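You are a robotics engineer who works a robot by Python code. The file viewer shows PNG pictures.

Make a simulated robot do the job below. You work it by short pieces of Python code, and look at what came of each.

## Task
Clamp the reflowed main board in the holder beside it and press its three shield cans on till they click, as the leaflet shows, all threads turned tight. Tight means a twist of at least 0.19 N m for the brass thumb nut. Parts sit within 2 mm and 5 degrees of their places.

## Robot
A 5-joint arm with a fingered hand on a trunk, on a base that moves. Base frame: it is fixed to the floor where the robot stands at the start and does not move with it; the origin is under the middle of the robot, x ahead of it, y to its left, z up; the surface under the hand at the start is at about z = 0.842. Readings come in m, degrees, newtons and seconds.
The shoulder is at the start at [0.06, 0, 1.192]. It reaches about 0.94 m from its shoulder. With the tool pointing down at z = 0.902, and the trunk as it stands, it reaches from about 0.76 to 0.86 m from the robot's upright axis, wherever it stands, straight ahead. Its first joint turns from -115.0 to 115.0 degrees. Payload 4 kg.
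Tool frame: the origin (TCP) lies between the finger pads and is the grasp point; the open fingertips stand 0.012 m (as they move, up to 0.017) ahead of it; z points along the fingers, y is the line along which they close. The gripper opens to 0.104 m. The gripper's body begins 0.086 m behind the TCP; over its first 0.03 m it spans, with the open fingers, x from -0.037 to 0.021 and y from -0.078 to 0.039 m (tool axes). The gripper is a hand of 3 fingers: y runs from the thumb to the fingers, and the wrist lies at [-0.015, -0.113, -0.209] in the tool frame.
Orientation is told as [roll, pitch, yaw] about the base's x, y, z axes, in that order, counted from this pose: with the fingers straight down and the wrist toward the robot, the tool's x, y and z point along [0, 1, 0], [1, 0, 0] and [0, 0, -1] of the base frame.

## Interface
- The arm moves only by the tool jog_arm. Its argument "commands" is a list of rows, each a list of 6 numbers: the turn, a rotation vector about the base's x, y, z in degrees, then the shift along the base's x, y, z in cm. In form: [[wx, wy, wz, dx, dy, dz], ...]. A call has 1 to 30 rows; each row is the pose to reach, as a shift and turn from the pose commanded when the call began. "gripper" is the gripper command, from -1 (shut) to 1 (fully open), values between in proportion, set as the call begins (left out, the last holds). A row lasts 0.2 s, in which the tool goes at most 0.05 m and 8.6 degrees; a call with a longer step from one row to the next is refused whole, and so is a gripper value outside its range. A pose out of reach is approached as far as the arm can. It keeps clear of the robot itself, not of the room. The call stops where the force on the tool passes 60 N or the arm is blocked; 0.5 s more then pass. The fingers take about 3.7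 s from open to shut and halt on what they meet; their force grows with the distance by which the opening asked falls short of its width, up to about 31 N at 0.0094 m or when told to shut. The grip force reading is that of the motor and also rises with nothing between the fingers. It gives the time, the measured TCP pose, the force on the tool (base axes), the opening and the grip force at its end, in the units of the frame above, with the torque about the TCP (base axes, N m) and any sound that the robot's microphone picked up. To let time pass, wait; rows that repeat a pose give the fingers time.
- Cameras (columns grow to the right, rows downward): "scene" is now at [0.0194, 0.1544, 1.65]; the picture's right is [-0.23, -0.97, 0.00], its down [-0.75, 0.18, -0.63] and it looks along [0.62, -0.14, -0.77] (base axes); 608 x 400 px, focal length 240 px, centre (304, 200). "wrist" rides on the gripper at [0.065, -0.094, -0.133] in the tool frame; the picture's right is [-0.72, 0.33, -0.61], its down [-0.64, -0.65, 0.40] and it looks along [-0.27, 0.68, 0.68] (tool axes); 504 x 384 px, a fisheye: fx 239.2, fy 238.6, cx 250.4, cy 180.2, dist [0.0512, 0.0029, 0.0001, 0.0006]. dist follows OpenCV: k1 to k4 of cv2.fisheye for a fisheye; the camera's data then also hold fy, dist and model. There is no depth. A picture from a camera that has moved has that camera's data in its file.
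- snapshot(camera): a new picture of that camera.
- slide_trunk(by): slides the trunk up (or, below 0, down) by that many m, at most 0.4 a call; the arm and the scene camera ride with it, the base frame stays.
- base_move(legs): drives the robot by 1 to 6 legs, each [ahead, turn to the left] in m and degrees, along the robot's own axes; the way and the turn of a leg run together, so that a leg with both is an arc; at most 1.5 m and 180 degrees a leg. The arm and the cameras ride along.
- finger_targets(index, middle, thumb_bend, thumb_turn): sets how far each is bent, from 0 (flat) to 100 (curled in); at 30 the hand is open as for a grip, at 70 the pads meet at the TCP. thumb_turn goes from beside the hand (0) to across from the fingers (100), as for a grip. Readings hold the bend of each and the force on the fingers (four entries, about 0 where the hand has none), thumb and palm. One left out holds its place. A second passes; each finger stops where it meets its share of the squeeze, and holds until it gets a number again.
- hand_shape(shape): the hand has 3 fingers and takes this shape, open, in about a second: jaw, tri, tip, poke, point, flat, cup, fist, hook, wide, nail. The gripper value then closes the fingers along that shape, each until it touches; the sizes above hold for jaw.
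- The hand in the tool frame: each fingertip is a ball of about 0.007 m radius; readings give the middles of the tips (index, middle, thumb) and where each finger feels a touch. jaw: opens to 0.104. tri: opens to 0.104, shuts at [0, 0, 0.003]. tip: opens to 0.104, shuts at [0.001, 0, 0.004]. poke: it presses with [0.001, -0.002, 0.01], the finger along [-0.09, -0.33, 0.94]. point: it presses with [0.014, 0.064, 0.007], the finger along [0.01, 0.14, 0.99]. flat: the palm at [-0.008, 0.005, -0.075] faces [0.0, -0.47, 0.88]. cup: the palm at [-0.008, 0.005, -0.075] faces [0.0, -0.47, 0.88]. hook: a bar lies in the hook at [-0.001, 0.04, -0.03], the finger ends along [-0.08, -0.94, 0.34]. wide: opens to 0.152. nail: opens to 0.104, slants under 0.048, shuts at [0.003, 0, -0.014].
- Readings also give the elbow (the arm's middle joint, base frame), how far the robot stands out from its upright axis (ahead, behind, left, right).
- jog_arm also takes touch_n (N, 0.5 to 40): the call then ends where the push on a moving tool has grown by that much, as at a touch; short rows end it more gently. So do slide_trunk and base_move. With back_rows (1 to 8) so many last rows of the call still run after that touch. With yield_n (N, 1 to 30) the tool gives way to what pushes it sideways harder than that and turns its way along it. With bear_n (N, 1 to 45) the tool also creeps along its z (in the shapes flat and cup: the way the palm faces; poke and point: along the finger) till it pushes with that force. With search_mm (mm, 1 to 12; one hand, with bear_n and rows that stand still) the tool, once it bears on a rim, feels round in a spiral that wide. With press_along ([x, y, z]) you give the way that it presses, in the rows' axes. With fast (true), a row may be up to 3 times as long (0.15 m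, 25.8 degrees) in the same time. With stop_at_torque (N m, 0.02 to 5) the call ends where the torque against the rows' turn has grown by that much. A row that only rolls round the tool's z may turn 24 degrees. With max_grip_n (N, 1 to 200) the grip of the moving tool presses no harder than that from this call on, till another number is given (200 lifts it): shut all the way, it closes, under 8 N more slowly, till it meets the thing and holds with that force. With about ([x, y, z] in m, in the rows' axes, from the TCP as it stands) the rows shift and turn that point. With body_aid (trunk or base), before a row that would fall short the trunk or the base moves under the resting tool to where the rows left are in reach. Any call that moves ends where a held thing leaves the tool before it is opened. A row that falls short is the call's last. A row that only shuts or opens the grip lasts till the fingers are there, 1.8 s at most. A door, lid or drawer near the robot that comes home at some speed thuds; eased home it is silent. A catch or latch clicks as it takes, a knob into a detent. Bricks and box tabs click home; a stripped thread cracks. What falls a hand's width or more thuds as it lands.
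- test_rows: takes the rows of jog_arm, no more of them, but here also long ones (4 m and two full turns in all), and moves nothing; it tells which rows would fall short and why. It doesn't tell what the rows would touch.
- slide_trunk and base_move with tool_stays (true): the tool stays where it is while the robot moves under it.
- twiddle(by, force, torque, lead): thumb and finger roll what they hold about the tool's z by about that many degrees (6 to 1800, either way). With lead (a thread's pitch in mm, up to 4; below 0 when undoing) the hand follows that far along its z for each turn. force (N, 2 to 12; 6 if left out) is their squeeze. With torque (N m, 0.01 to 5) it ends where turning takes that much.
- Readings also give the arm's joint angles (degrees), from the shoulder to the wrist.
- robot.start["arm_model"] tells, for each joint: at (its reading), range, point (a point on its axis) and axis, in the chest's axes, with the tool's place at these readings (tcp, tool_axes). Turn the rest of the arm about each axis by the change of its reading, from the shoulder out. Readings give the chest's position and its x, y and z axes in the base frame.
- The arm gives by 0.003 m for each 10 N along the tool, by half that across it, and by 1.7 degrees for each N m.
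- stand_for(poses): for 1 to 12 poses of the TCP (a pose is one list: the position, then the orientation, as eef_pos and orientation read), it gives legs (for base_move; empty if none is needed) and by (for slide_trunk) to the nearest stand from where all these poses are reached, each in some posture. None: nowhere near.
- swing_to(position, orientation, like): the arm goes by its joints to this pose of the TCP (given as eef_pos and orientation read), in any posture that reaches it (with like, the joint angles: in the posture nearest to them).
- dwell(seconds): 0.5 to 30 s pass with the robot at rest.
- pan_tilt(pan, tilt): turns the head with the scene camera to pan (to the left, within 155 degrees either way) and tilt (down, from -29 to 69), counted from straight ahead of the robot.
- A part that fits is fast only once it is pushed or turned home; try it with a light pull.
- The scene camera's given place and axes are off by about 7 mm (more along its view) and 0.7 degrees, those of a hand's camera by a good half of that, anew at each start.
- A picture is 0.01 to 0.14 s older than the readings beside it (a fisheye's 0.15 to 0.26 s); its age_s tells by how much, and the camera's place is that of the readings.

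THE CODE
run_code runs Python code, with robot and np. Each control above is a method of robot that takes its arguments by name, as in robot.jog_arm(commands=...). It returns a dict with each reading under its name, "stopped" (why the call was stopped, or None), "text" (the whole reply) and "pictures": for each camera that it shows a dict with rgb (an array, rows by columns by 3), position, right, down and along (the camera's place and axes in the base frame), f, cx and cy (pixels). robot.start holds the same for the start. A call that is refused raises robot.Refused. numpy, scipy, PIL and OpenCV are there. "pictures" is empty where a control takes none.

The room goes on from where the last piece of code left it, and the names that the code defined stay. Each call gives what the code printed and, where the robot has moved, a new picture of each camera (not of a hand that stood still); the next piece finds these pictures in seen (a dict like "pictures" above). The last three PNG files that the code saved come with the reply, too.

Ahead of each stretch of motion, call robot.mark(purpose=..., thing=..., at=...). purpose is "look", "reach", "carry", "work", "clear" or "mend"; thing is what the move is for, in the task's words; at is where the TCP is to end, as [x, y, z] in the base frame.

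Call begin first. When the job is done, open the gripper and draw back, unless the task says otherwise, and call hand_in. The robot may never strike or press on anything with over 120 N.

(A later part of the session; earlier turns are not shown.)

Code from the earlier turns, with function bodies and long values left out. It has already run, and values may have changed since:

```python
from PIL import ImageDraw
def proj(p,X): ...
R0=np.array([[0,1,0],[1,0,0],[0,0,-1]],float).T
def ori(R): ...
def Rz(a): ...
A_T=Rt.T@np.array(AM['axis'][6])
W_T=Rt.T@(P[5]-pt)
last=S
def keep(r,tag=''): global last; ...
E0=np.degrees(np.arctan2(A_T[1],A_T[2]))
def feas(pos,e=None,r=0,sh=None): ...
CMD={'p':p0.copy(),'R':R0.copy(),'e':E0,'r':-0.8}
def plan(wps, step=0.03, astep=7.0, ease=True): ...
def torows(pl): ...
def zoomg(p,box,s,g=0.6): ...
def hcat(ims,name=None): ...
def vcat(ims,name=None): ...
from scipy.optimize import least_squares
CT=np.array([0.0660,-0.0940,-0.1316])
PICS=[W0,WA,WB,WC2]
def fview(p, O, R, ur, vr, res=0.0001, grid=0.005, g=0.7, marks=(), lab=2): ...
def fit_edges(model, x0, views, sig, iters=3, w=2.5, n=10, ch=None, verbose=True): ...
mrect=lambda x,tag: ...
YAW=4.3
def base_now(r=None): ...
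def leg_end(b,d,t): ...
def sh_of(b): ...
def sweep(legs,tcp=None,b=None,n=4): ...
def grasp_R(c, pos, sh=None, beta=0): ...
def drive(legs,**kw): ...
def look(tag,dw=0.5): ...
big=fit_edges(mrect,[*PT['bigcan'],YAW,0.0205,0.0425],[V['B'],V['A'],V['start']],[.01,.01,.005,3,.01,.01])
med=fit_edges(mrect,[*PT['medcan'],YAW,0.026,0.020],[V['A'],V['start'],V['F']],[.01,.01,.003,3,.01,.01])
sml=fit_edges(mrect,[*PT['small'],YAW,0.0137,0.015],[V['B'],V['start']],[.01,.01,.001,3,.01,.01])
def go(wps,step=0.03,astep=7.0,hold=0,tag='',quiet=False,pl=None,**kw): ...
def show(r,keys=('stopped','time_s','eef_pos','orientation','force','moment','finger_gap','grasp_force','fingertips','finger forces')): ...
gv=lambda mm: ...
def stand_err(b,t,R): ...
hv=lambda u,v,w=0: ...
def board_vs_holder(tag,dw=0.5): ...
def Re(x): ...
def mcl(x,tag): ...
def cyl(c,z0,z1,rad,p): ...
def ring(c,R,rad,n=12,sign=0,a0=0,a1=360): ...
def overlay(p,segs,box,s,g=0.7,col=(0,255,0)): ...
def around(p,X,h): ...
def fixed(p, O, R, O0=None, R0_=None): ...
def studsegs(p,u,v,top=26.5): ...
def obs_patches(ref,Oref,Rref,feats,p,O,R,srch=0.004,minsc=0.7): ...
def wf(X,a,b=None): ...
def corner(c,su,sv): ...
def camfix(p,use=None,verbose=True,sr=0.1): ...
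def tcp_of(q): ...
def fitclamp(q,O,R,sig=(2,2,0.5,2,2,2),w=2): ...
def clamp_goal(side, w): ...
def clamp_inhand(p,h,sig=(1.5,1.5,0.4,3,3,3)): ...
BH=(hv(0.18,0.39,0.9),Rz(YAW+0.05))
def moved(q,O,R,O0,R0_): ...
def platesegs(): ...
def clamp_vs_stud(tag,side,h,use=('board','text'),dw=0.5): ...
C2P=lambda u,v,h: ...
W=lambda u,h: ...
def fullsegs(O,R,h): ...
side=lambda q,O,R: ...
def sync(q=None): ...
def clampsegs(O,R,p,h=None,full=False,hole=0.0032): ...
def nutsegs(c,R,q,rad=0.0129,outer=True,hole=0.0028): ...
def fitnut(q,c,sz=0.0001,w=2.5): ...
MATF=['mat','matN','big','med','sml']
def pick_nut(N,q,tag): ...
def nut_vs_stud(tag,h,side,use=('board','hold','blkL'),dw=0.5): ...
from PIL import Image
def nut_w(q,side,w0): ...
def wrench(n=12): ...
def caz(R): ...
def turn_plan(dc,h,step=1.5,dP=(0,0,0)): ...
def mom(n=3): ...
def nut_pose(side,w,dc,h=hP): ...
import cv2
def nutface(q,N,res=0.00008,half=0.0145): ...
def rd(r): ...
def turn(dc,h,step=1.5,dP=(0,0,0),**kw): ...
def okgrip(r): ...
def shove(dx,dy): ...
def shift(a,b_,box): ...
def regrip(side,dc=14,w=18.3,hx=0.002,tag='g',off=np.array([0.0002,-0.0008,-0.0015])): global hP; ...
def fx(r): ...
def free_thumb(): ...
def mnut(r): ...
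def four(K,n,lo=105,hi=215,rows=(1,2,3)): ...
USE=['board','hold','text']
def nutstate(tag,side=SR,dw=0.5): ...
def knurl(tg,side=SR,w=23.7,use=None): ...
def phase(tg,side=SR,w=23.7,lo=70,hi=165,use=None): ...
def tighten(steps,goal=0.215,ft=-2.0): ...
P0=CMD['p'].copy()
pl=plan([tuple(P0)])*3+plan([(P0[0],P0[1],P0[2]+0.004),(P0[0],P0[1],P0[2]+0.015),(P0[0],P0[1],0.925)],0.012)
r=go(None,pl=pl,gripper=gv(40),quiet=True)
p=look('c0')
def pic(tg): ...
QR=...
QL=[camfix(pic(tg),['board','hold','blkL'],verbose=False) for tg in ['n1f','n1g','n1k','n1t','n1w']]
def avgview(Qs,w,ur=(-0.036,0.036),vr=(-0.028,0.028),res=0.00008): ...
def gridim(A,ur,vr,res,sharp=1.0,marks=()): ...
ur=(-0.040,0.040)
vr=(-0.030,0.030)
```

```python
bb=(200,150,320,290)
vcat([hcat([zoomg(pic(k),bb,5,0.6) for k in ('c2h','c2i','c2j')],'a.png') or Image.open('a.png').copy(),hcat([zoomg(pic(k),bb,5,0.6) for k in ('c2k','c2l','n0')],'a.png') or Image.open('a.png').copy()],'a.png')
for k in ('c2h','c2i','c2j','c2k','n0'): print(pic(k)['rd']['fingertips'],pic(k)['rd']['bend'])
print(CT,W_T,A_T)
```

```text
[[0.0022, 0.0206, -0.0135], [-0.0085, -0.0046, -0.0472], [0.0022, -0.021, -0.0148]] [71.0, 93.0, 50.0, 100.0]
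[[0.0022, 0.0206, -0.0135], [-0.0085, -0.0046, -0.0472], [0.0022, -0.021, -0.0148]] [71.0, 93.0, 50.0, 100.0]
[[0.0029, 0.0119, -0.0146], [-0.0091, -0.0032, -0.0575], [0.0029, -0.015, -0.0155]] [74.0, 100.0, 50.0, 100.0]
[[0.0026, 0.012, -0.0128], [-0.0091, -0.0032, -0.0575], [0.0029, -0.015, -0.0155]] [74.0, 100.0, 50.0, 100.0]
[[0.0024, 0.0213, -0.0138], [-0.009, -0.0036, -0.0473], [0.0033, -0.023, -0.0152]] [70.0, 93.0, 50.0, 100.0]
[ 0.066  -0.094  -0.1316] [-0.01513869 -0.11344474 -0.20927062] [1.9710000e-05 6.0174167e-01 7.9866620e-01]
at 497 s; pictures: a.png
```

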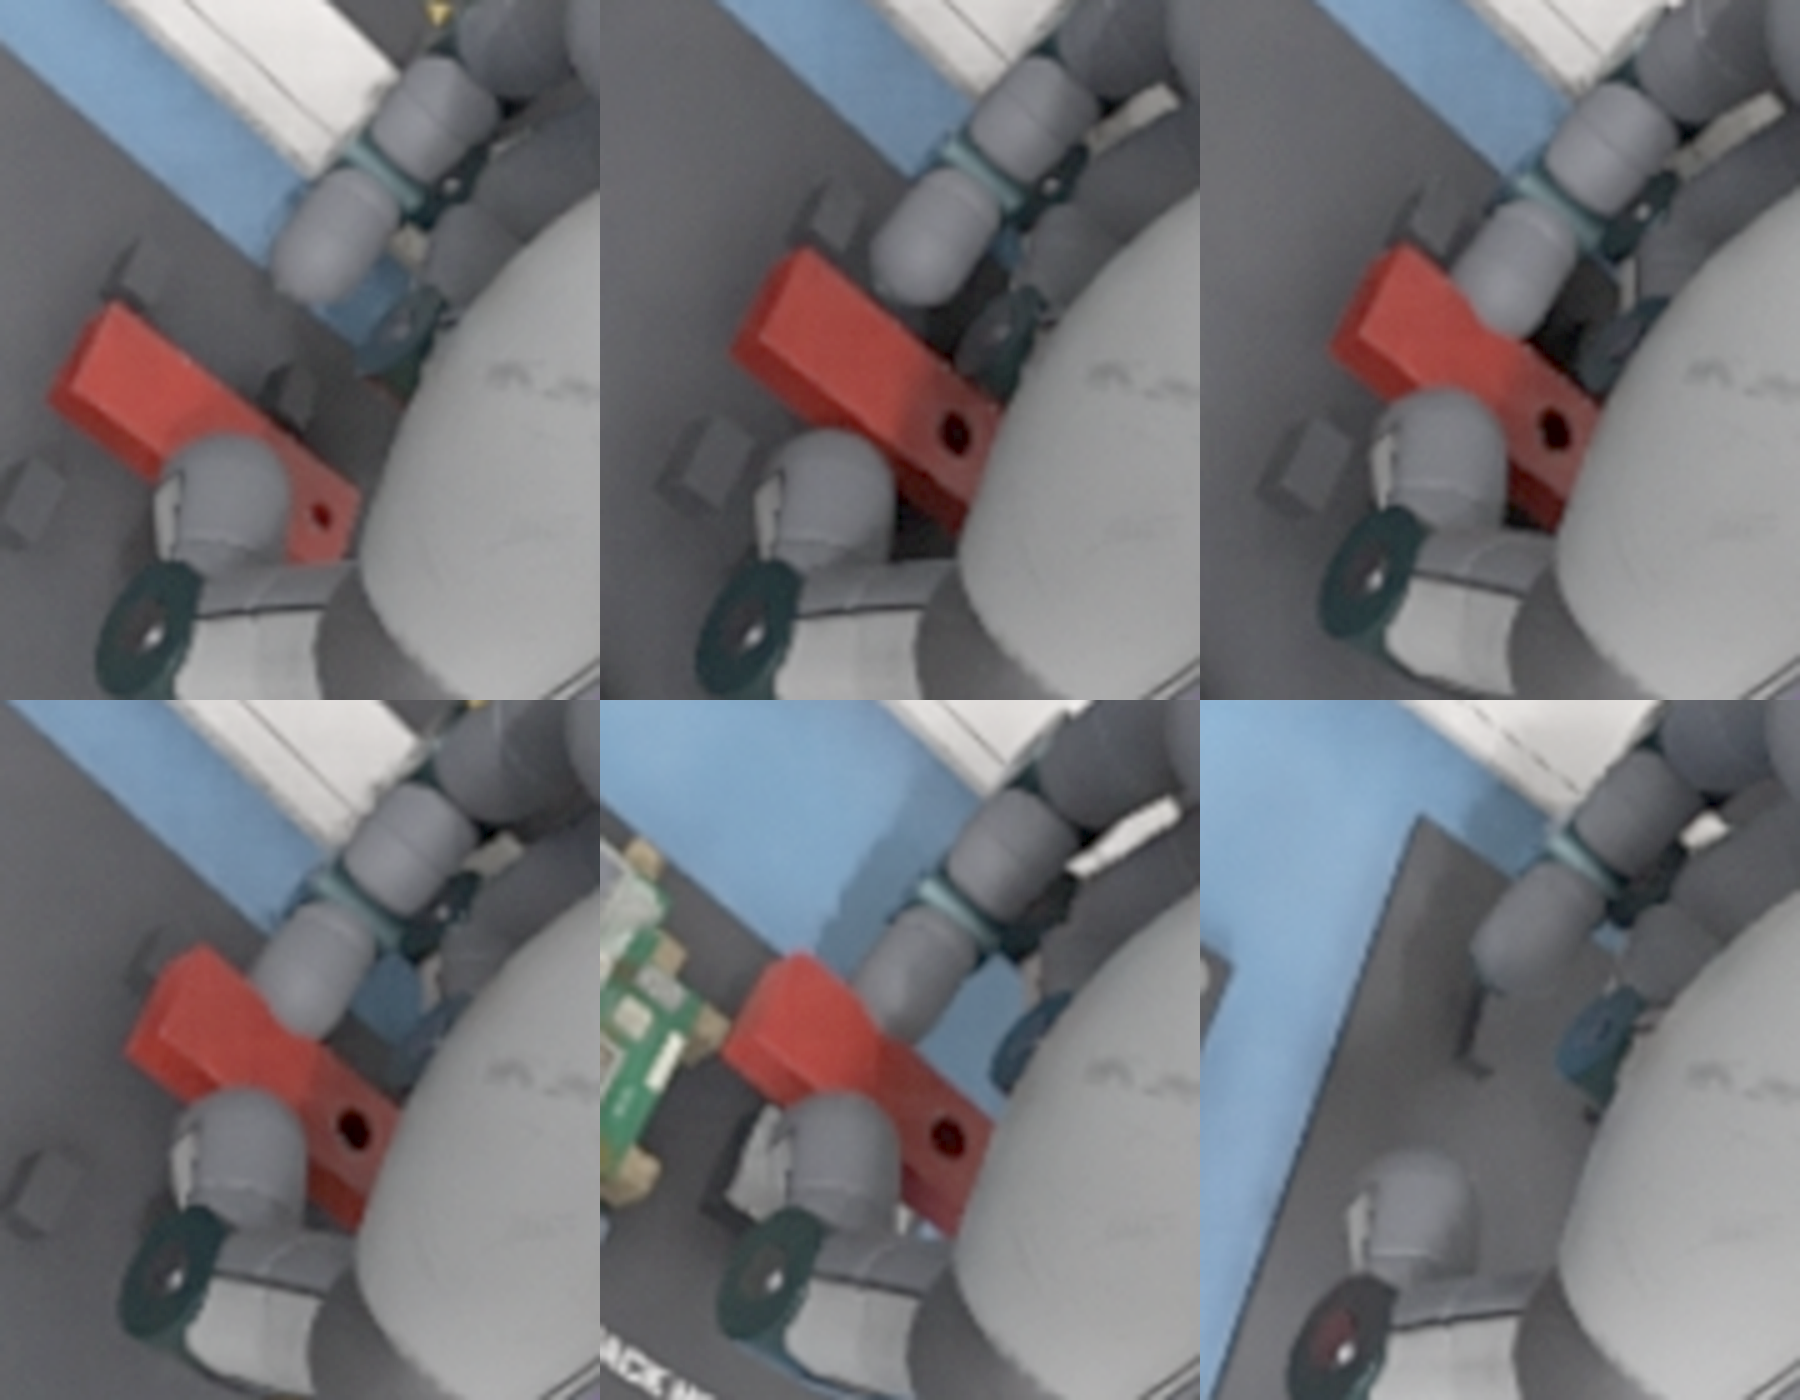

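```python
hC=np.array([0.0027,-0.0005,-0.0085])
Rg=Rz(sml[3])@R0;tg=np.array([sml[0],sml[1],sml[2]])-Rg@hC
b0=base_now()
s=least_squares(lambda x:[stand_err(leg_end(b0,x[0],0),tg,Rg)[0]],[-0.2]);print(s.x,stand_err(leg_end(b0,s.x[0],0),tg,Rg));sweep([[s.x[0],0]],n=2)
robot.mark(purpose='reach',thing='small shield can',at=[float(x) for x in tg])
r=drive([[s.x[0],0]])
r=keep(robot.hand_shape(shape='nail'),'shape');print(r['stopped'])
print(grasp_R(sml[3],tg)[1:])
R1,ph,e,rr,th=grasp_R(sml[3],tg)
r=go([(tg[0],tg[1],tg[2]+0.05,e,rr),(tg[0],tg[1],tg[2]+0.018,e,rr)],0.006,gripper=gv(24))
p=look('s0');q=camfix(p,MATF+['hold']);t,R=tcp_of(q);print(t,ori(R))
sm=fit_edges(mrect,sml,[q],[.002,.002,.0001,2,.0001,.0001])
bb=(195,165,315,295)
hcat([overlay(q,mrect(sm,0),bb,6),zoomg(p,bb,6,0.6)],'a.png')
```

```text
[-0.21169971] (np.float64(0.0), np.float64(-80.51536408662452), np.float64(0.3814997799248671))
base [ 1.6800e-01 -8.2000e-02  8.4894e+01] tcp [0.681 0.011 0.925] leg 0.835 edge 0.423
base [ 0.158 -0.187 84.894] tcp [ 0.672 -0.094  0.925] leg 0.931 edge 0.441
stopped None | time_s 498.8 | eef_pos [0.6699, -0.0923, 0.9239] | orientation [6.7, -0.1, -7.6] | force [0.3, -0.6, 0.2] | moment [-0.04, 0.01, 0.01] | finger_gap 0.0411 | grasp_force 0.1 | fingertips [[0.0001, 0.0274, 0.004], [-0.0089, -0.003, -0.0467], [-0.0001, -0.0282, 0.0028]] | finger forces [0.0, 0.1, 0.0, 0.0, 0.0, 0.1]
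  base [ 0.1571 -0.1849 84.733 ] planned [ 0.1583 -0.1874 84.8938] [0.158, -0.1836, 84.4] [0.1571, -0.1849, 1.19] cmd [ 0.6711 -0.0932  0.925 ] [ 6.83  0.   -7.84]
None
(-0.17706813941613525, np.float64(36.99594251379011), np.float64(-0.2927531054040338), np.float64(4.143380812277823))
stopped None | time_s 502.9 | eef_pos [0.6553, -0.0747, 0.8569] | orientation [-0.3, -0.5, 4.5] | force [-0.3, -0.2, -0.6] | moment [-0.03, 0.02, -0.02] | finger_gap 0.0242 | grasp_force 0.1 | fingertips [[0.0014, 0.0202, -0.0147], [-0.009, -0.0042, -0.0487], [0.0015, -0.0198, -0.0153]] | finger forces [0.0, 0.1, 0.0, 0.1, 0.0, 0.1]
  cmd [ 0.6559 -0.0747  0.8579] [-0.18 -0.    4.38] meas [ 0.6545 -0.075   0.8552]
s0 n 12 rms 0.21 [0.01 0.25 0.14 0.1  0.37 0.44]
[ 0.65473933 -0.07405609  0.85708368] [-0.31657651 -0.15856024  4.61550224]
n 34 rms px 0.30 x [0.6558, -0.072, 0.8484, 3.6271, 0.0133, 0.0142] sd [0.0001, 0.0001, 0.0001, 0.7175, 0.0001, 0.0001]
at 503 s; pictures: scene, wrist, a.png
```

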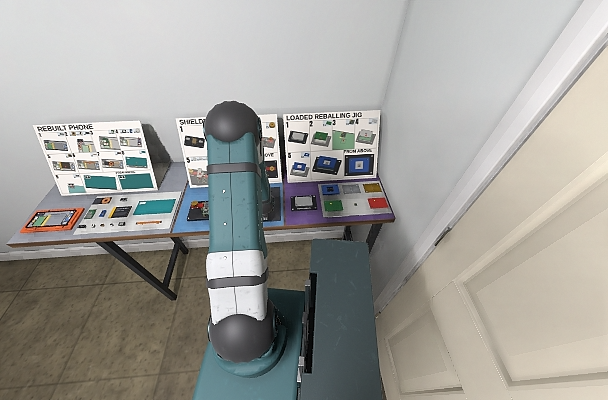

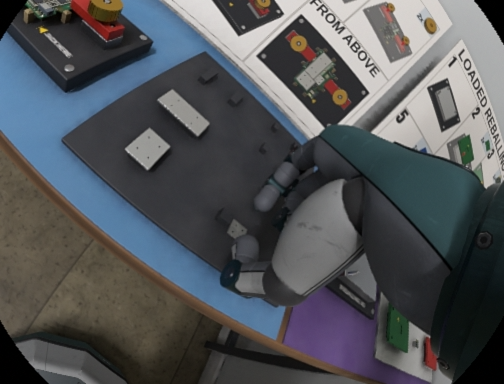

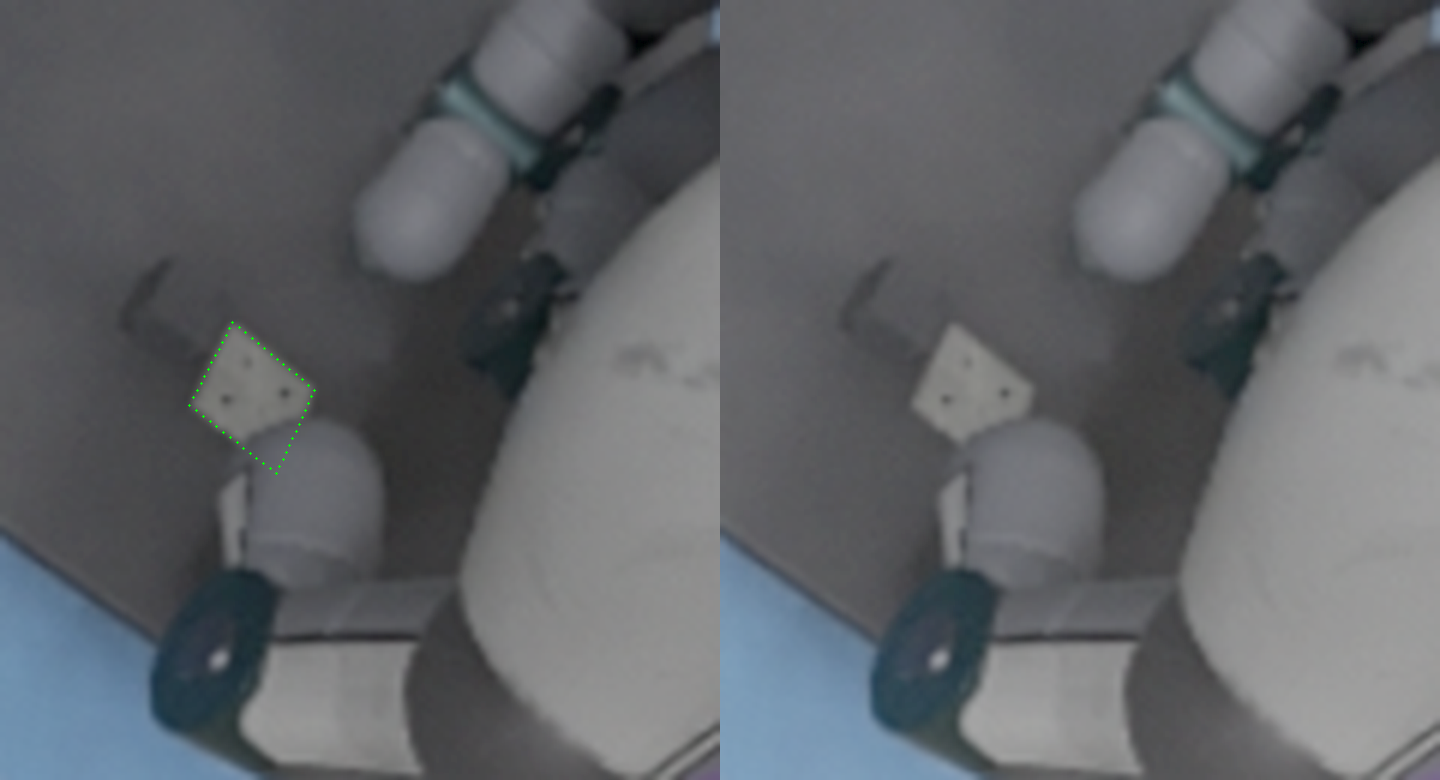

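```python
tg=np.array([sm[0],sm[1],0.847+0.0012])-R@hC;T=CMD['p']+(tg-t)
pl=plan([(T[0],T[1],T[2]+0.010),(T[0],T[1],T[2]+0.003)],0.004)
CMD_=dict(CMD);CMD['p']=T+[0,0,0.003];pl+=plan([(T[0],T[1],T[2]-0.004)],0.0007);CMD.update(CMD_)
r=go(None,pl=pl,touch_n=2.0)
p=look('s1');q=camfix(p,['mat','matN','big','med','hold']);t,R=tcp_of(q);print(t,ori(R));show(last)
sm=fit_edges(mrect,sm,[q],[.002,.002,.0001,2,.0001,.0001]);print('can in tool',(R.T@(sm[:3]-t)*1000).round(1))
hcat([overlay(q,mrect(sm,0),bb,6),zoomg(p,bb,6,0.6)],'a.png')
```

```text
stopped stopped in row 11: the force on the tool changed by as much as was asked; the commanded pose now lies on the row's line, as far along as the tool got | time_s 506.0 | eef_pos [0.6554, -0.0741, 0.8393] | orientation [-0.3, -0.6, 4.5] | force [-0.8, -0.4, 1.9] | moment [0.01, -0.01, -0.05] | finger_gap 0.0239 | grasp_force 0.2 | fingertips [[0.0011, 0.0187, -0.0136], [-0.009, -0.0042, -0.0487], [0.0015, -0.0198, -0.0153]] | finger forces [1.8, 0.0, 0.1, 0.0, 0.0, 0.0]
  extra: {'touch': [[0.0057, 0.0152, -0.0056], None, None]}
  cmd [ 0.6577 -0.0754  0.8384] [-0.18 -0.    4.29] meas [ 0.6556 -0.0753  0.8384]
s1 n 11 rms 0.25 [0.06 0.09 0.17 2.64 0.02 0.68]
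[ 0.65654406 -0.07512455  0.84003434] [-0.30519122 -0.35885805  4.63171292]
stopped None | time_s 506.5 | eef_pos [0.6554, -0.0741, 0.8393] | orientation [-0.3, -0.6, 4.5] | force [0.3, -1.4, 1.8] | moment [0.0, 0.01, -0.01] | finger_gap 0.0239 | grasp_force 0.0 | fingertips [[0.0011, 0.0187, -0.0136], [-0.009, -0.0042, -0.0487], [0.0015, -0.0198, -0.0153]] | finger forces [1.9, 0.1, 0.1, 0.0, 0.0, 0.1]
  extra: {'mean force': [0.11, -0.25, 2.19], 'touch': [[0.0054, 0.0151, -0.0051], None, None]}
n 40 rms px 0.33 x [0.6561, -0.0721, 0.8484, 4.7513, 0.0132, 0.0142] sd [0.0001, 0.0001, 0.0001, 0.6017, 0.0001, 0.0001]
can in tool [ 3.  -0.2 -8.4]
at 506 s; pictures: scene, wrist, a.png
```

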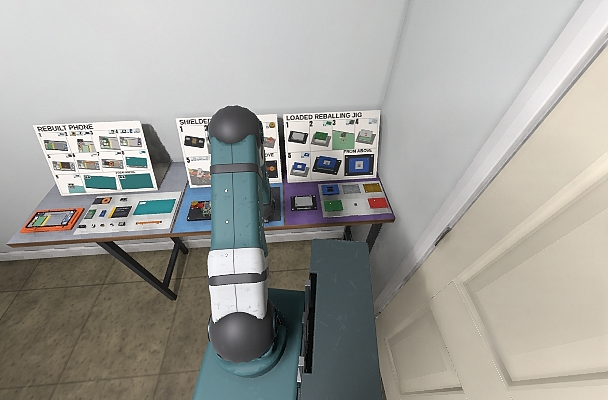

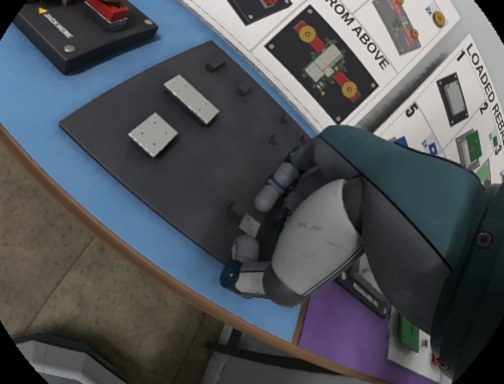

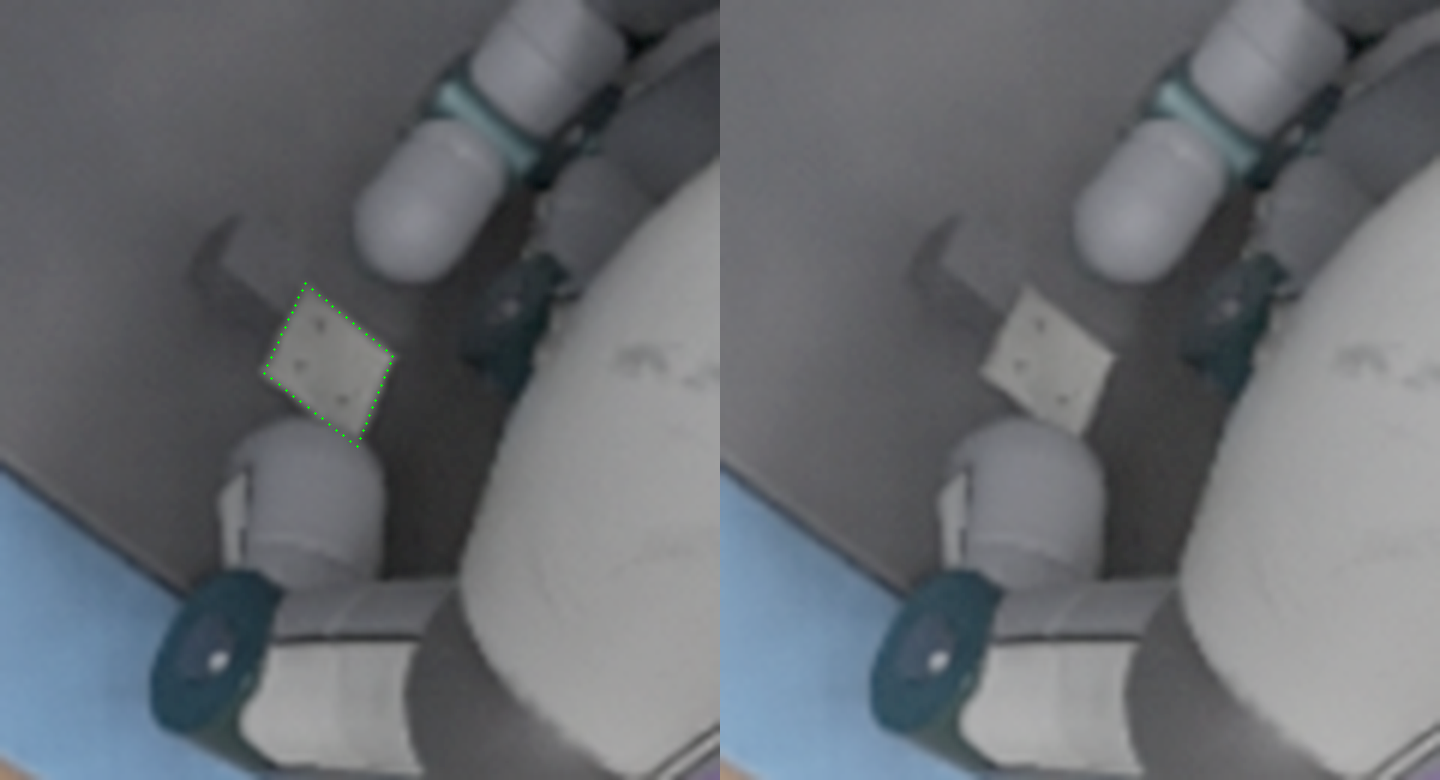

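```python
P0=CMD['p'].copy()
r=go([(*P0,E0+2,CMD['r'])],hold=2,bear_n=3)
if r['finger forces'][4]>0.5 and r['finger forces'][0]>0.5:
    r=go([tuple(CMD['p'])],hold=7,gripper=-1,max_grip_n=5,bear_n=3)
p=look('s2');q=camfix(p,['mat','matN','big','med','hold']);t,R=tcp_of(q);print(t,ori(R));show(last)
hcat([overlay(q,mrect(sm,0),bb,6),zoomg(p,bb,6,0.6)],'a.png')
```

```text
stopped None | time_s 507.2 | eef_pos [0.6549, -0.074, 0.8391] | orientation [-0.4, -2.0, 4.5] | force [0.0, -0.2, 3.1] | moment [0.03, -0.03, 0.0] | finger_gap 0.0235 | grasp_force 0.0 | fingertips [[0.0017, 0.0194, -0.0135], [-0.009, -0.0042, -0.0487], [0.001, -0.0187, -0.015]] | finger forces [1.6, 0.0, 0.1, 0.1, 1.6, 0.1]
  extra: {'mean force': [0.67, 0.1, 3.01], 'touch': [[0.0058, 0.0147, -0.0057], None, [0.0005, -0.0195, -0.0073]]}
  cmd [ 0.6577 -0.0754  0.8382] [-0.18 -2.    4.3 ] meas [ 0.6553 -0.0752  0.8382]
stopped None | time_s 509.8 | eef_pos [0.6562, -0.0742, 0.8397] | orientation [-0.4, -2.0, 4.5] | force [0.9, 0.4, 2.4] | moment [0.03, 0.05, 0.01] | finger_gap 0.0075 | grasp_force 4.8 | fingertips [[0.0031, 0.0104, -0.0128], [-0.0078, -0.0034, -0.0575], [0.0024, -0.0142, -0.0151]] | finger forces [7.5, 0.1, 0.1, 0.0, 5.8, 0.0]
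  extra: {'mean force': [-0.11, -0.04, 3.14], 'touch': [[-0.0002, 0.0057, -0.0078], None, [-0.0014, -0.0086, -0.0065]]}
  cmd [ 0.6577 -0.0754  0.8387] [-0.18 -2.    4.3 ] meas [ 0.6555 -0.0753  0.8387]
s2 n 11 rms 0.26 [ 0.03  0.07  0.18  1.13 -0.62 -0.39]
[ 0.65610298 -0.07476958  0.83996982] [-0.28855153 -1.85801157  4.73254883]
stopped None | time_s 510.4 | eef_pos [0.6562, -0.0743, 0.8397] | orientation [-0.4, -2.0, 4.5] | force [-0.1, -0.5, 2.1] | moment [0.04, -0.01, 0.03] | finger_gap 0.0075 | grasp_force 5.3 | fingertips [[0.0031, 0.0104, -0.0128], [-0.0078, -0.0034, -0.0575], [0.0024, -0.0142, -0.0151]] | finger forces [7.6, 0.0, 0.0, 0.0, 5.7, 0.0]
  extra: {'mean force': [-0.21, -0.12, 2.93], 'touch': [[-0.0004, 0.0049, -0.0072], None, [-0.0009, -0.0088, -0.0078]]}
at 510 s; pictures: scene, wrist, a.png
```

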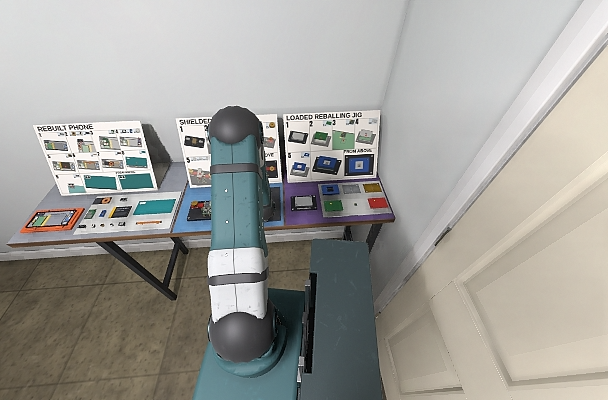

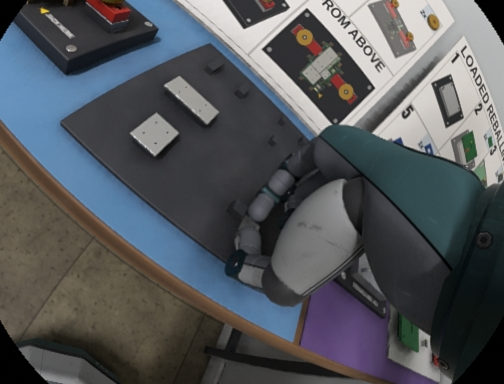

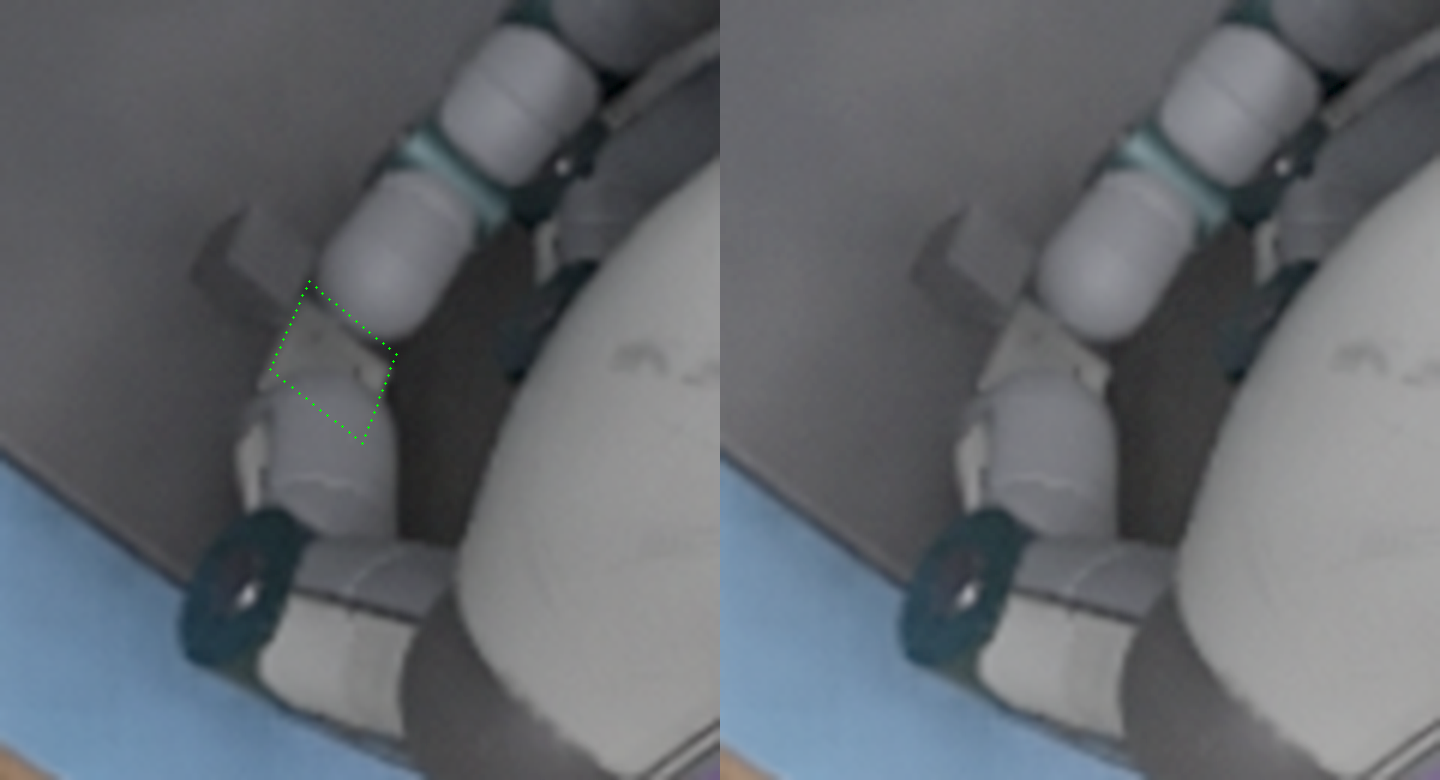

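```python
P0=CMD['p'].copy()
robot.mark(purpose='carry',thing='small shield can',at=[0.70,-0.05,0.85])
r=go([tuple(P0+[0,0,0.004]),tuple(P0+[0,0,0.022])],0.007)
p=look('s3');q=camfix(p,['mat','matN','big','med','hold']);t,R=tcp_of(q);print(t,ori(R));show(last)
bc=(220,195,280,255)
hcat([zoomg(pic('s2'),bc,12,0.6),zoomg(p,bc,12,0.6)],'a.png')
```

```text
stopped None | time_s 511.5 | eef_pos [0.6548, -0.0746, 0.8599] | orientation [-0.4, -2.0, 4.5] | force [0.3, -0.4, 0.0] | moment [0.0, 0.01, -0.01] | finger_gap 0.0073 | grasp_force 5.7 | fingertips [[0.0031, 0.0104, -0.0128], [-0.0078, -0.0034, -0.0575], [0.0024, -0.0142, -0.0151]] | finger forces [5.2, 0.0, 0.1, 0.0, 4.5, 0.1]
  extra: {'touch': [[-0.0008, 0.0047, -0.0083], None, [0.0001, -0.0084, -0.0063]]}
  cmd [ 0.6577 -0.0754  0.8607] [-0.18 -2.    4.3 ] meas [ 0.6551 -0.0754  0.8594]
s3 n 12 rms 0.20 [ 0.03  0.26  0.13  1.05 -0.04 -0.49]
[ 0.65600293 -0.07532071  0.86093244] [-0.38100241 -1.70952267  4.62168662]
stopped None | time_s 512.0 | eef_pos [0.6551, -0.0746, 0.8598] | orientation [-0.4, -2.0, 4.5] | force [0.0, 0.3, 0.4] | moment [-0.01, 0.01, -0.02] | finger_gap 0.0073 | grasp_force 4.8 | fingertips [[0.0031, 0.0104, -0.0128], [-0.0078, -0.0034, -0.0575], [0.0024, -0.0142, -0.0151]] | finger forces [5.2, 0.0, 0.0, 0.0, 4.5, 0.0]
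  extra: {'mean force': [0.14, 0.4, 0.19], 'touch': [[-0.0012, 0.004, -0.0081], None, [-0.0016, -0.0083, -0.0069]]}
at 512 s; pictures: scene, wrist, a.png
```

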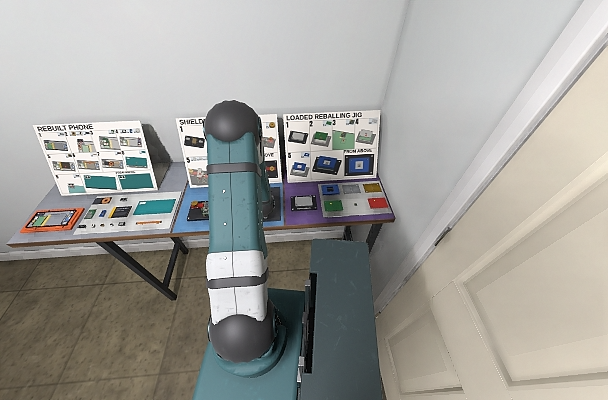

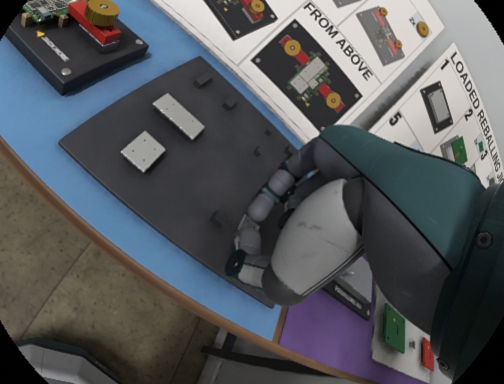

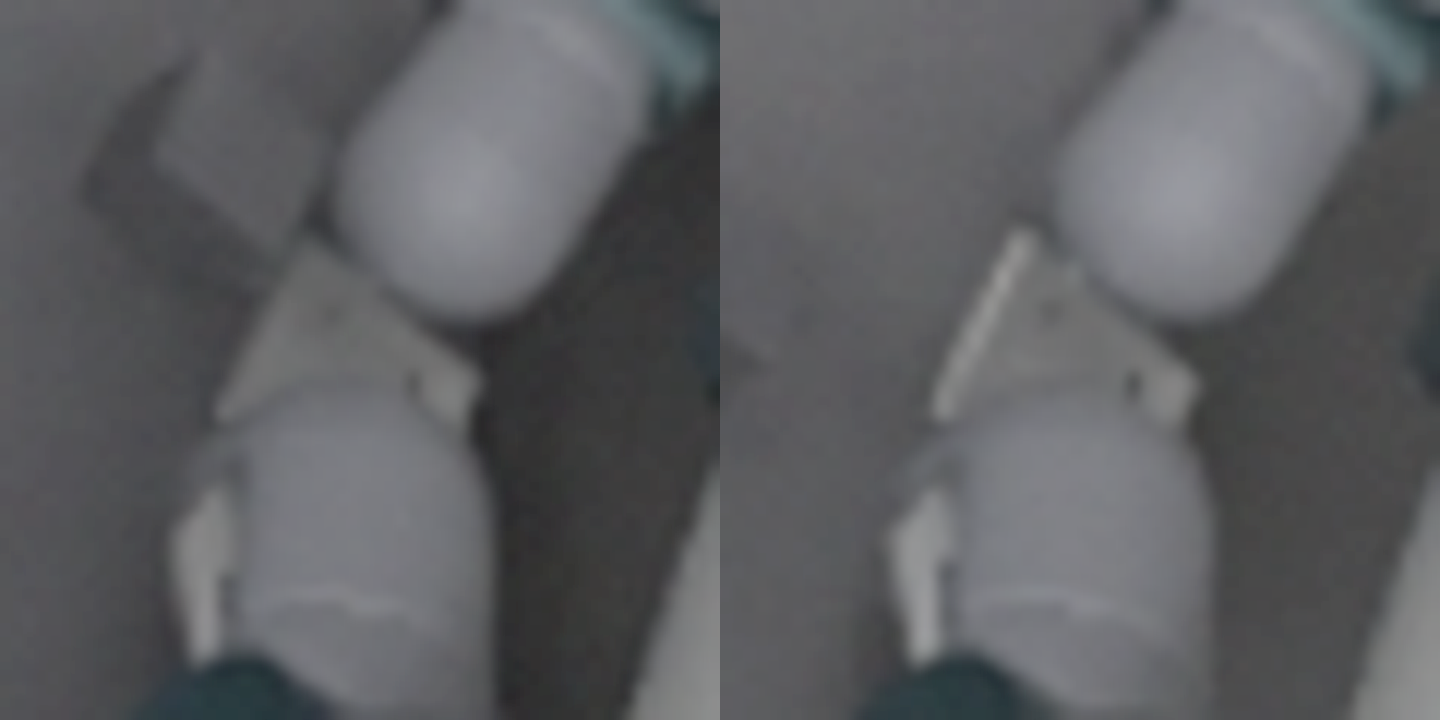

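```python
B2=np.array([0.178,0.050,84.7])
for nm,u_,v_ in (('sml',-2.8,-9.9),('med',-19.8,4.0),('big',11.35,6.75)):
    P_=hv(u_,v_,2)-Rz(YAW)@R0@hC;print(nm,np.round(grasp_R(YAW,P_,sh_of(B2))[1:],1))
Sp=np.array([0.705,-0.065,0.847])
c2=caz(feas(Sp,sh=sh_of(B2)));print('re-pick heading',c2)
def e0_pose(c,P,h,e=0.0):
    from scipy.optimize import brentq
    pos=np.array(P,float)
    for k in range(4):
        rr=brentq(lambda r_:(caz(feas(pos,e,r_))-c+180)%360-180,*sorted([-(c-caz(feas(pos)))-25,-(c-caz(feas(pos)))+25]));Rr=feas(pos,e,rr);pos=P-Rr@h
    return pos,Rr,e,rr
hS=np.array([0.003,-0.002,-0.0077])
pos,Rr,e,rr=e0_pose(c2+90,Sp+[0,0,0.009+0.012],hS);print(pos,rr,ori(Rr))
pl=plan([(*((CMD['p']+pos)/2+[0,0,0.010]),18,rr/2),(*pos,e,rr)],0.02,astep=7)
print(len(pl),robot.test_rows(commands=torows(pl))['text'])
for p_,R_,_,_ in pl: print([round((p_+R_@np.array(v_))[2]-0.847,3) for v_ in ([0,0.0104,-0.0128],[0,0.026,-0.028],[0,-0.036,-0.02],[-0.009,0.02,-0.035])],end=' ')
```

```text
sml [-0.3 37.  -0.6  3.9]
med [ 0.8 37.   1.3  5.4]
big [ 1.  37.   1.6  5.6]
re-pick heading -20.10367623411996
[ 0.70677378 -0.06888221  0.86064662] -61.468517391096206 [-7.38595892e-04  3.69945930e+01  6.98963238e+01]
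12 every row is in reach
fingertips at the last pose, as now bent (base frame): [[0.708, -0.052, 0.865], [0.723, -0.041, 0.908], [0.702, -0.069, 0.881]]
[np.float64(0.028), np.float64(0.043), np.float64(0.036), np.float64(0.05)] [np.float64(0.029), np.float64(0.042), np.float64(0.04), np.float64(0.051)] [np.float64(0.03), np.float64(0.042), np.float64(0.044), np.float64(0.051)] [np.float64(0.03), np.float64(0.041), np.float64(0.048), np.float64(0.051)] [np.float64(0.031), np.float64(0.041), np.float64(0.052), np.float64(0.05)] [np.float64(0.032), np.float64(0.04), np.float64(0.055), np.float64(0.05)] [np.float64(0.029), np.float64(0.036), np.float64(0.055), np.float64(0.047)] [np.float64(0.027), np.float64(0.033), np.float64(0.055), np.float64(0.043)] [np.float64(0.024), np.float64(0.029), np.float64(0.054), np.float64(0.039)] [np.float64(0.022), np.float64(0.026), np.float64(0.053), np.float64(0.036)] [np.float64(0.02), np.float64(0.023), np.float64(0.052), np.float64(0.033)] [np.float64(0.018), np.float64(0.02), np.float64(0.051), np.float64(0.03)]
at 512 s; pictures: scene, wrist
```

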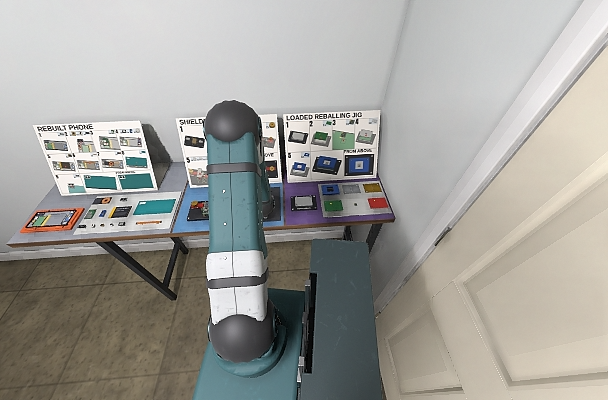

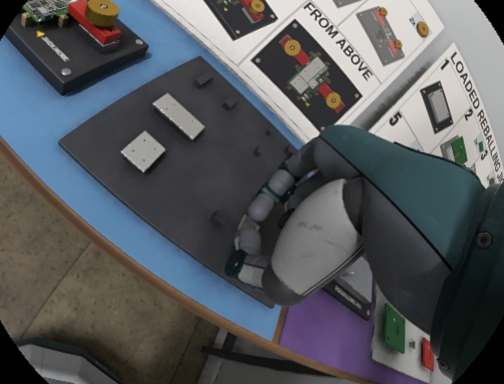

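```python
robot.mark(purpose='carry',thing='small shield can',at=[float(x) for x in pos-[0,0,0.012]])
r=go(None,pl=pl)
if not r['stopped']:
    r=go([tuple(pos-[0,0,0.016])],0.001,touch_n=1.5)
p=look('s4');q=camfix(p,['mat','matN','big','med','hold']);show(last)
if q: t,R=tcp_of(q);print(t,ori(R),'can',t+R@hS)
hcat([zoomg(p,bb,6,0.6)],'a.png')
```

```text
stopped None | time_s 514.7 | eef_pos [0.7044, -0.0681, 0.8601] | orientation [-0.3, 36.9, 70.1] | force [-0.3, -0.1, -0.1] | moment [-0.02, -0.02, 0.02] | finger_gap 0.0073 | grasp_force 4.9 | fingertips [[0.0031, 0.0104, -0.0128], [-0.0078, -0.0034, -0.0575], [0.0024, -0.0142, -0.0151]] | finger forces [4.5, 0.1, 0.0, 0.0, 4.4, 0.1]
  extra: {'touch': [[-0.0009, 0.0055, -0.0079], None, [-0.0006, -0.0075, -0.0069]]}
  cmd [ 0.7068 -0.0689  0.8606] [-0.   36.99 69.9 ] meas [ 0.7047 -0.0689  0.8593]
stopped stopped in row 6: the force on the tool changed by as much as was asked; the commanded pose now lies on the row's line, as far along as the tool got | time_s 516.5 | eef_pos [0.7059, -0.0679, 0.8559] | orientation [-0.4, 36.8, 69.8] | force [-0.4, -0.4, -0.4] | moment [0.04, -0.02, 0.01] | finger_gap 0.0072 | grasp_force 5.1 | fingertips [[0.0031, 0.0104, -0.0128], [-0.0078, -0.0034, -0.0575], [0.0024, -0.0142, -0.0151]] | finger forces [5.5, 0.0, 0.0, 0.1, 4.7, 0.1]
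  extra: {'touch': [[-0.0011, 0.0038, -0.0082], None, [-0.0012, -0.0092, -0.0072]]}
  cmd [ 0.7068 -0.0689  0.8552] [-0.   36.99 69.9 ] meas [ 0.7054 -0.0693  0.8552]
s4 n 9 rms 0.29 [-0.18  0.08  0.    0.87  0.89  0.61]
stopped None | time_s 517.0 | eef_pos [0.7043, -0.0683, 0.8568] | orientation [-0.4, 36.8, 69.9] | force [0.3, -0.8, 0.7] | moment [0.0, 0.01, -0.02] | finger_gap 0.0072 | grasp_force 5.1 | fingertips [[0.0031, 0.0104, -0.0128], [-0.0078, -0.0034, -0.0575], [0.0024, -0.0142, -0.0151]] | finger forces [5.5, 0.0, 0.0, 0.0, 4.7, 0.1]
  extra: {'mean force': [-0.46, 0.2, 0.49], 'touch': [[-0.001, 0.0041, -0.0087], None, [-0.0014, -0.0091, -0.0076]]}
[ 0.70552286 -0.06828604  0.85672164] [-0.29343601 37.07421384 69.80575759] can [ 0.70371865 -0.06438661  0.86405849]
at 517 s; pictures: scene, wrist, a.png
```

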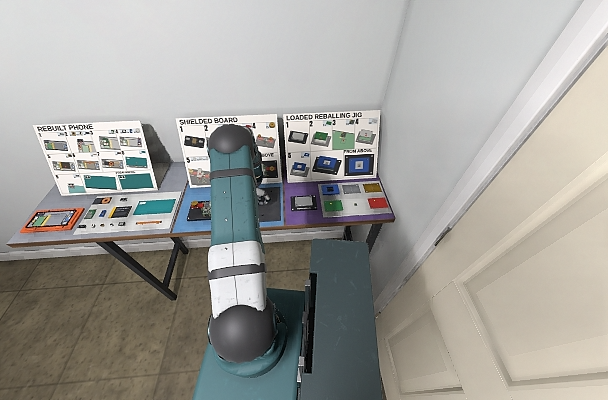

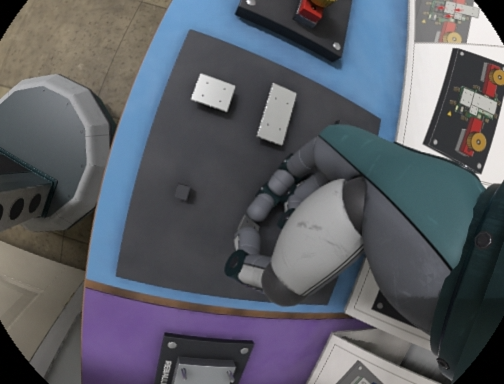

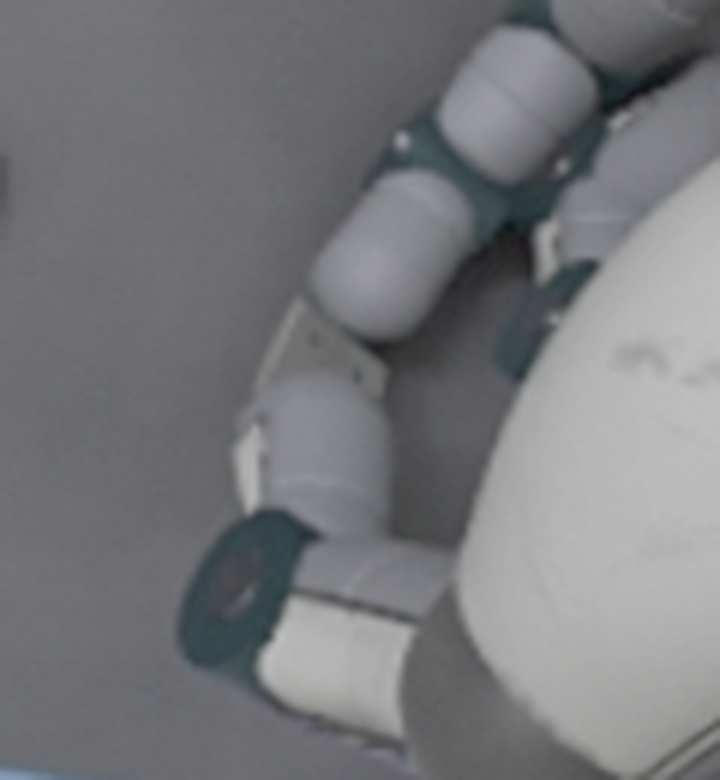

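```python
def backx(q,uv,xplane):
    t,R=tcp_of(q);s=least_squares(lambda v:proj(q,t+R@np.array([xplane,*v]))-uv,[0.02,-0.02]);P=np.array([xplane,*s.x]);return (P*1000).round(1),round(((t+R@P)[2]-0.847)*1000,1)
px=lambda x,y:np.array([195+x/6,165+y/6])
print('ball',backx(q,px(378,275),0.003));print('DIP screw',backx(q,px(402,140),0.010));print('DIP mid',backx(q,px(462,175),0.003));print('PIP',backx(q,px(570,20),0.003));print('thumb IP screw',backx(q,px(232,590),0.012))
```

```text
ball (array([  3. ,  12.8, -10.4]), np.float64(10.3))
DIP screw (array([ 10. ,  26.6, -15.9]), np.float64(6.4))
DIP mid (array([  3. ,  24.6, -20.2]), np.float64(11.0))
PIP (array([  3. ,  46.4, -31.4]), np.float64(6.8))
thumb IP screw (array([ 12. , -38.6, -25.5]), np.float64(53.3))
at 517 s; pictures: none, as the robot has not moved
```

```python
def lean_pose(c,P,h,beta=0,sh=None):
    pos=np.array(P,float)
    for k in range(5):
        Rr,ph,e,rr,th=grasp_R(c,pos,sh,beta);pos=np.array(P)-Rr@h
    return pos,Rr,e,rr,ph,th
for c_,be in ((50,8),(54,8),(56,10),(58,12),(60,15)):
    o=lean_pose(c_,Sp+[0,0,0.006],hS,be);print(c_,be,np.round(o[2:],1),'cam',(o[0]+o[1]@CT).round(3),'wrist',(o[0]+o[1]@W_T).round(3),'thenar',(o[0]+o[1]@[0.024,-0.04,-0.06]).round(3),'corners',[round(((o[0]+o[1]@(hS+[i*.007,j*.0065,0]))[2]-0.847)*1000,1) for i in (1,-1) for j in (1,-1)],'ball',round(((o[0]+o[1]@[.003,.0115,-.012])[2]-0.847)*1000,1))
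```

```text
50 8 [ 42.6 -55.9 -34.5   8.1] cam [ 0.559 -0.049  0.932] wrist [ 0.574 -0.067  1.043] thenar [ 0.648 -0.06   0.889] corners [np.float64(1.2), np.float64(3.0), np.float64(9.0), np.float64(10.8)] ball 7.6
54 8 [ 46.9 -62.2 -40.7   8.5] cam [ 0.552 -0.057  0.918] wrist [ 0.558 -0.067  1.032] thenar [ 0.645 -0.063  0.884] corners [np.float64(0.6), np.float64(2.4), np.float64(9.6), np.float64(11.4)] ball 7.3
56 10 [ 46.2 -65.1 -41.7   8.6] cam [ 0.552 -0.06   0.919] wrist [ 0.56  -0.065  1.033] thenar [ 0.645 -0.064  0.884] corners [np.float64(0.3), np.float64(2.5), np.float64(9.5), np.float64(11.7)] ball 6.8
58 12 [ 45.5 -68.  -42.6   8.8] cam [ 0.552 -0.064  0.92 ] wrist [ 0.561 -0.064  1.033] thenar [ 0.645 -0.065  0.885] corners [np.float64(0.0), np.float64(2.7), np.float64(9.3), np.float64(12.0)] ball 6.3
60 15 [ 42.7 -70.2 -41.4   8.9] cam [ 0.555 -0.066  0.926] wrist [ 0.569 -0.062  1.04 ] thenar [ 0.646 -0.066  0.887] corners [np.float64(-0.2), np.float64(3.2), np.float64(8.8), np.float64(12.2)] ball 5.6
at 517 s; pictures: none, as the robot has not moved
```

```python
pos,Rr,e,rr,ph,th=lean_pose(55,Sp+[0,0,0.012],hS,9)
mid=lean_pose(62,Sp+[0,0,0.021],hS,24)
pl=plan([(*mid[0],mid[2],mid[3]),(*pos,e,rr)],0.02,astep=7)
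tr=robot.test_rows(commands=torows(pl))['text'];print(tr)
if tr.startswith('every row'):
    robot.mark(purpose='carry',thing='small shield can',at=[float(x) for x in pos-[0,0,0.006]])
    r=go(None,pl=pl)
    p=look('s5');q=camfix(p,['mat','matN','big','med','hold']);show(last)
    if q: t,R=tcp_of(q);print(t,ori(R),'can',t+R@hS)
    hcat([zoomg(p,bb,6,0.6)],'a.png')
```

```text
every row is in reach
fingertips at the last pose, as now bent (base frame): [[0.708, -0.052, 0.862], [0.687, -0.045, 0.904], [0.693, -0.07, 0.867]]
stopped None | time_s 519.1 | eef_pos [0.7101, -0.0661, 0.8557] | orientation [-41.3, 8.9, 55.0] | force [0.0, 0.2, 0.2] | moment [0.02, -0.02, -0.02] | finger_gap 0.0072 | grasp_force 5.7 | fingertips [[0.0031, 0.0104, -0.0128], [-0.0078, -0.0034, -0.0575], [0.0024, -0.0142, -0.0151]] | finger forces [4.7, 0.0, 0.0, 0.0, 4.6, 0.0]
  extra: {'touch': [[-0.0018, 0.0043, -0.0086], None, [-0.0011, -0.0097, -0.0067]]}
  cmd [ 0.7118 -0.0681  0.8549] [-41.2   9.   55. ] meas [ 0.7103 -0.067   0.855 ]
s5 n 3 rms 0.14 [ 0.01  0.03 -0.01  0.9   1.37 -0.03]
stopped None | time_s 519.6 | eef_pos [0.7097, -0.0666, 0.8556] | orientation [-41.3, 9.1, 55.2] | force [0.5, -0.1, -0.5] | moment [0.01, 0.03, 0.03] | finger_gap 0.0072 | grasp_force 4.7 | fingertips [[0.0031, 0.0104, -0.0128], [-0.0078, -0.0034, -0.0575], [0.0024, -0.0142, -0.0151]] | finger forces [4.8, 0.0, 0.0, 0.0, 4.7, 0.1]
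  extra: {'mean force': [-0.17, -0.26, -0.27], 'touch': [[-0.0005, 0.004, -0.0079], None, [-0.0008, -0.0094, -0.0067]]}
[ 0.71079021 -0.06643594  0.85701311] [-41.26958836   9.04135995  54.97029737] can [ 0.70399472 -0.06335361  0.86108871]
at 520 s; pictures: scene, wrist, a.png
```

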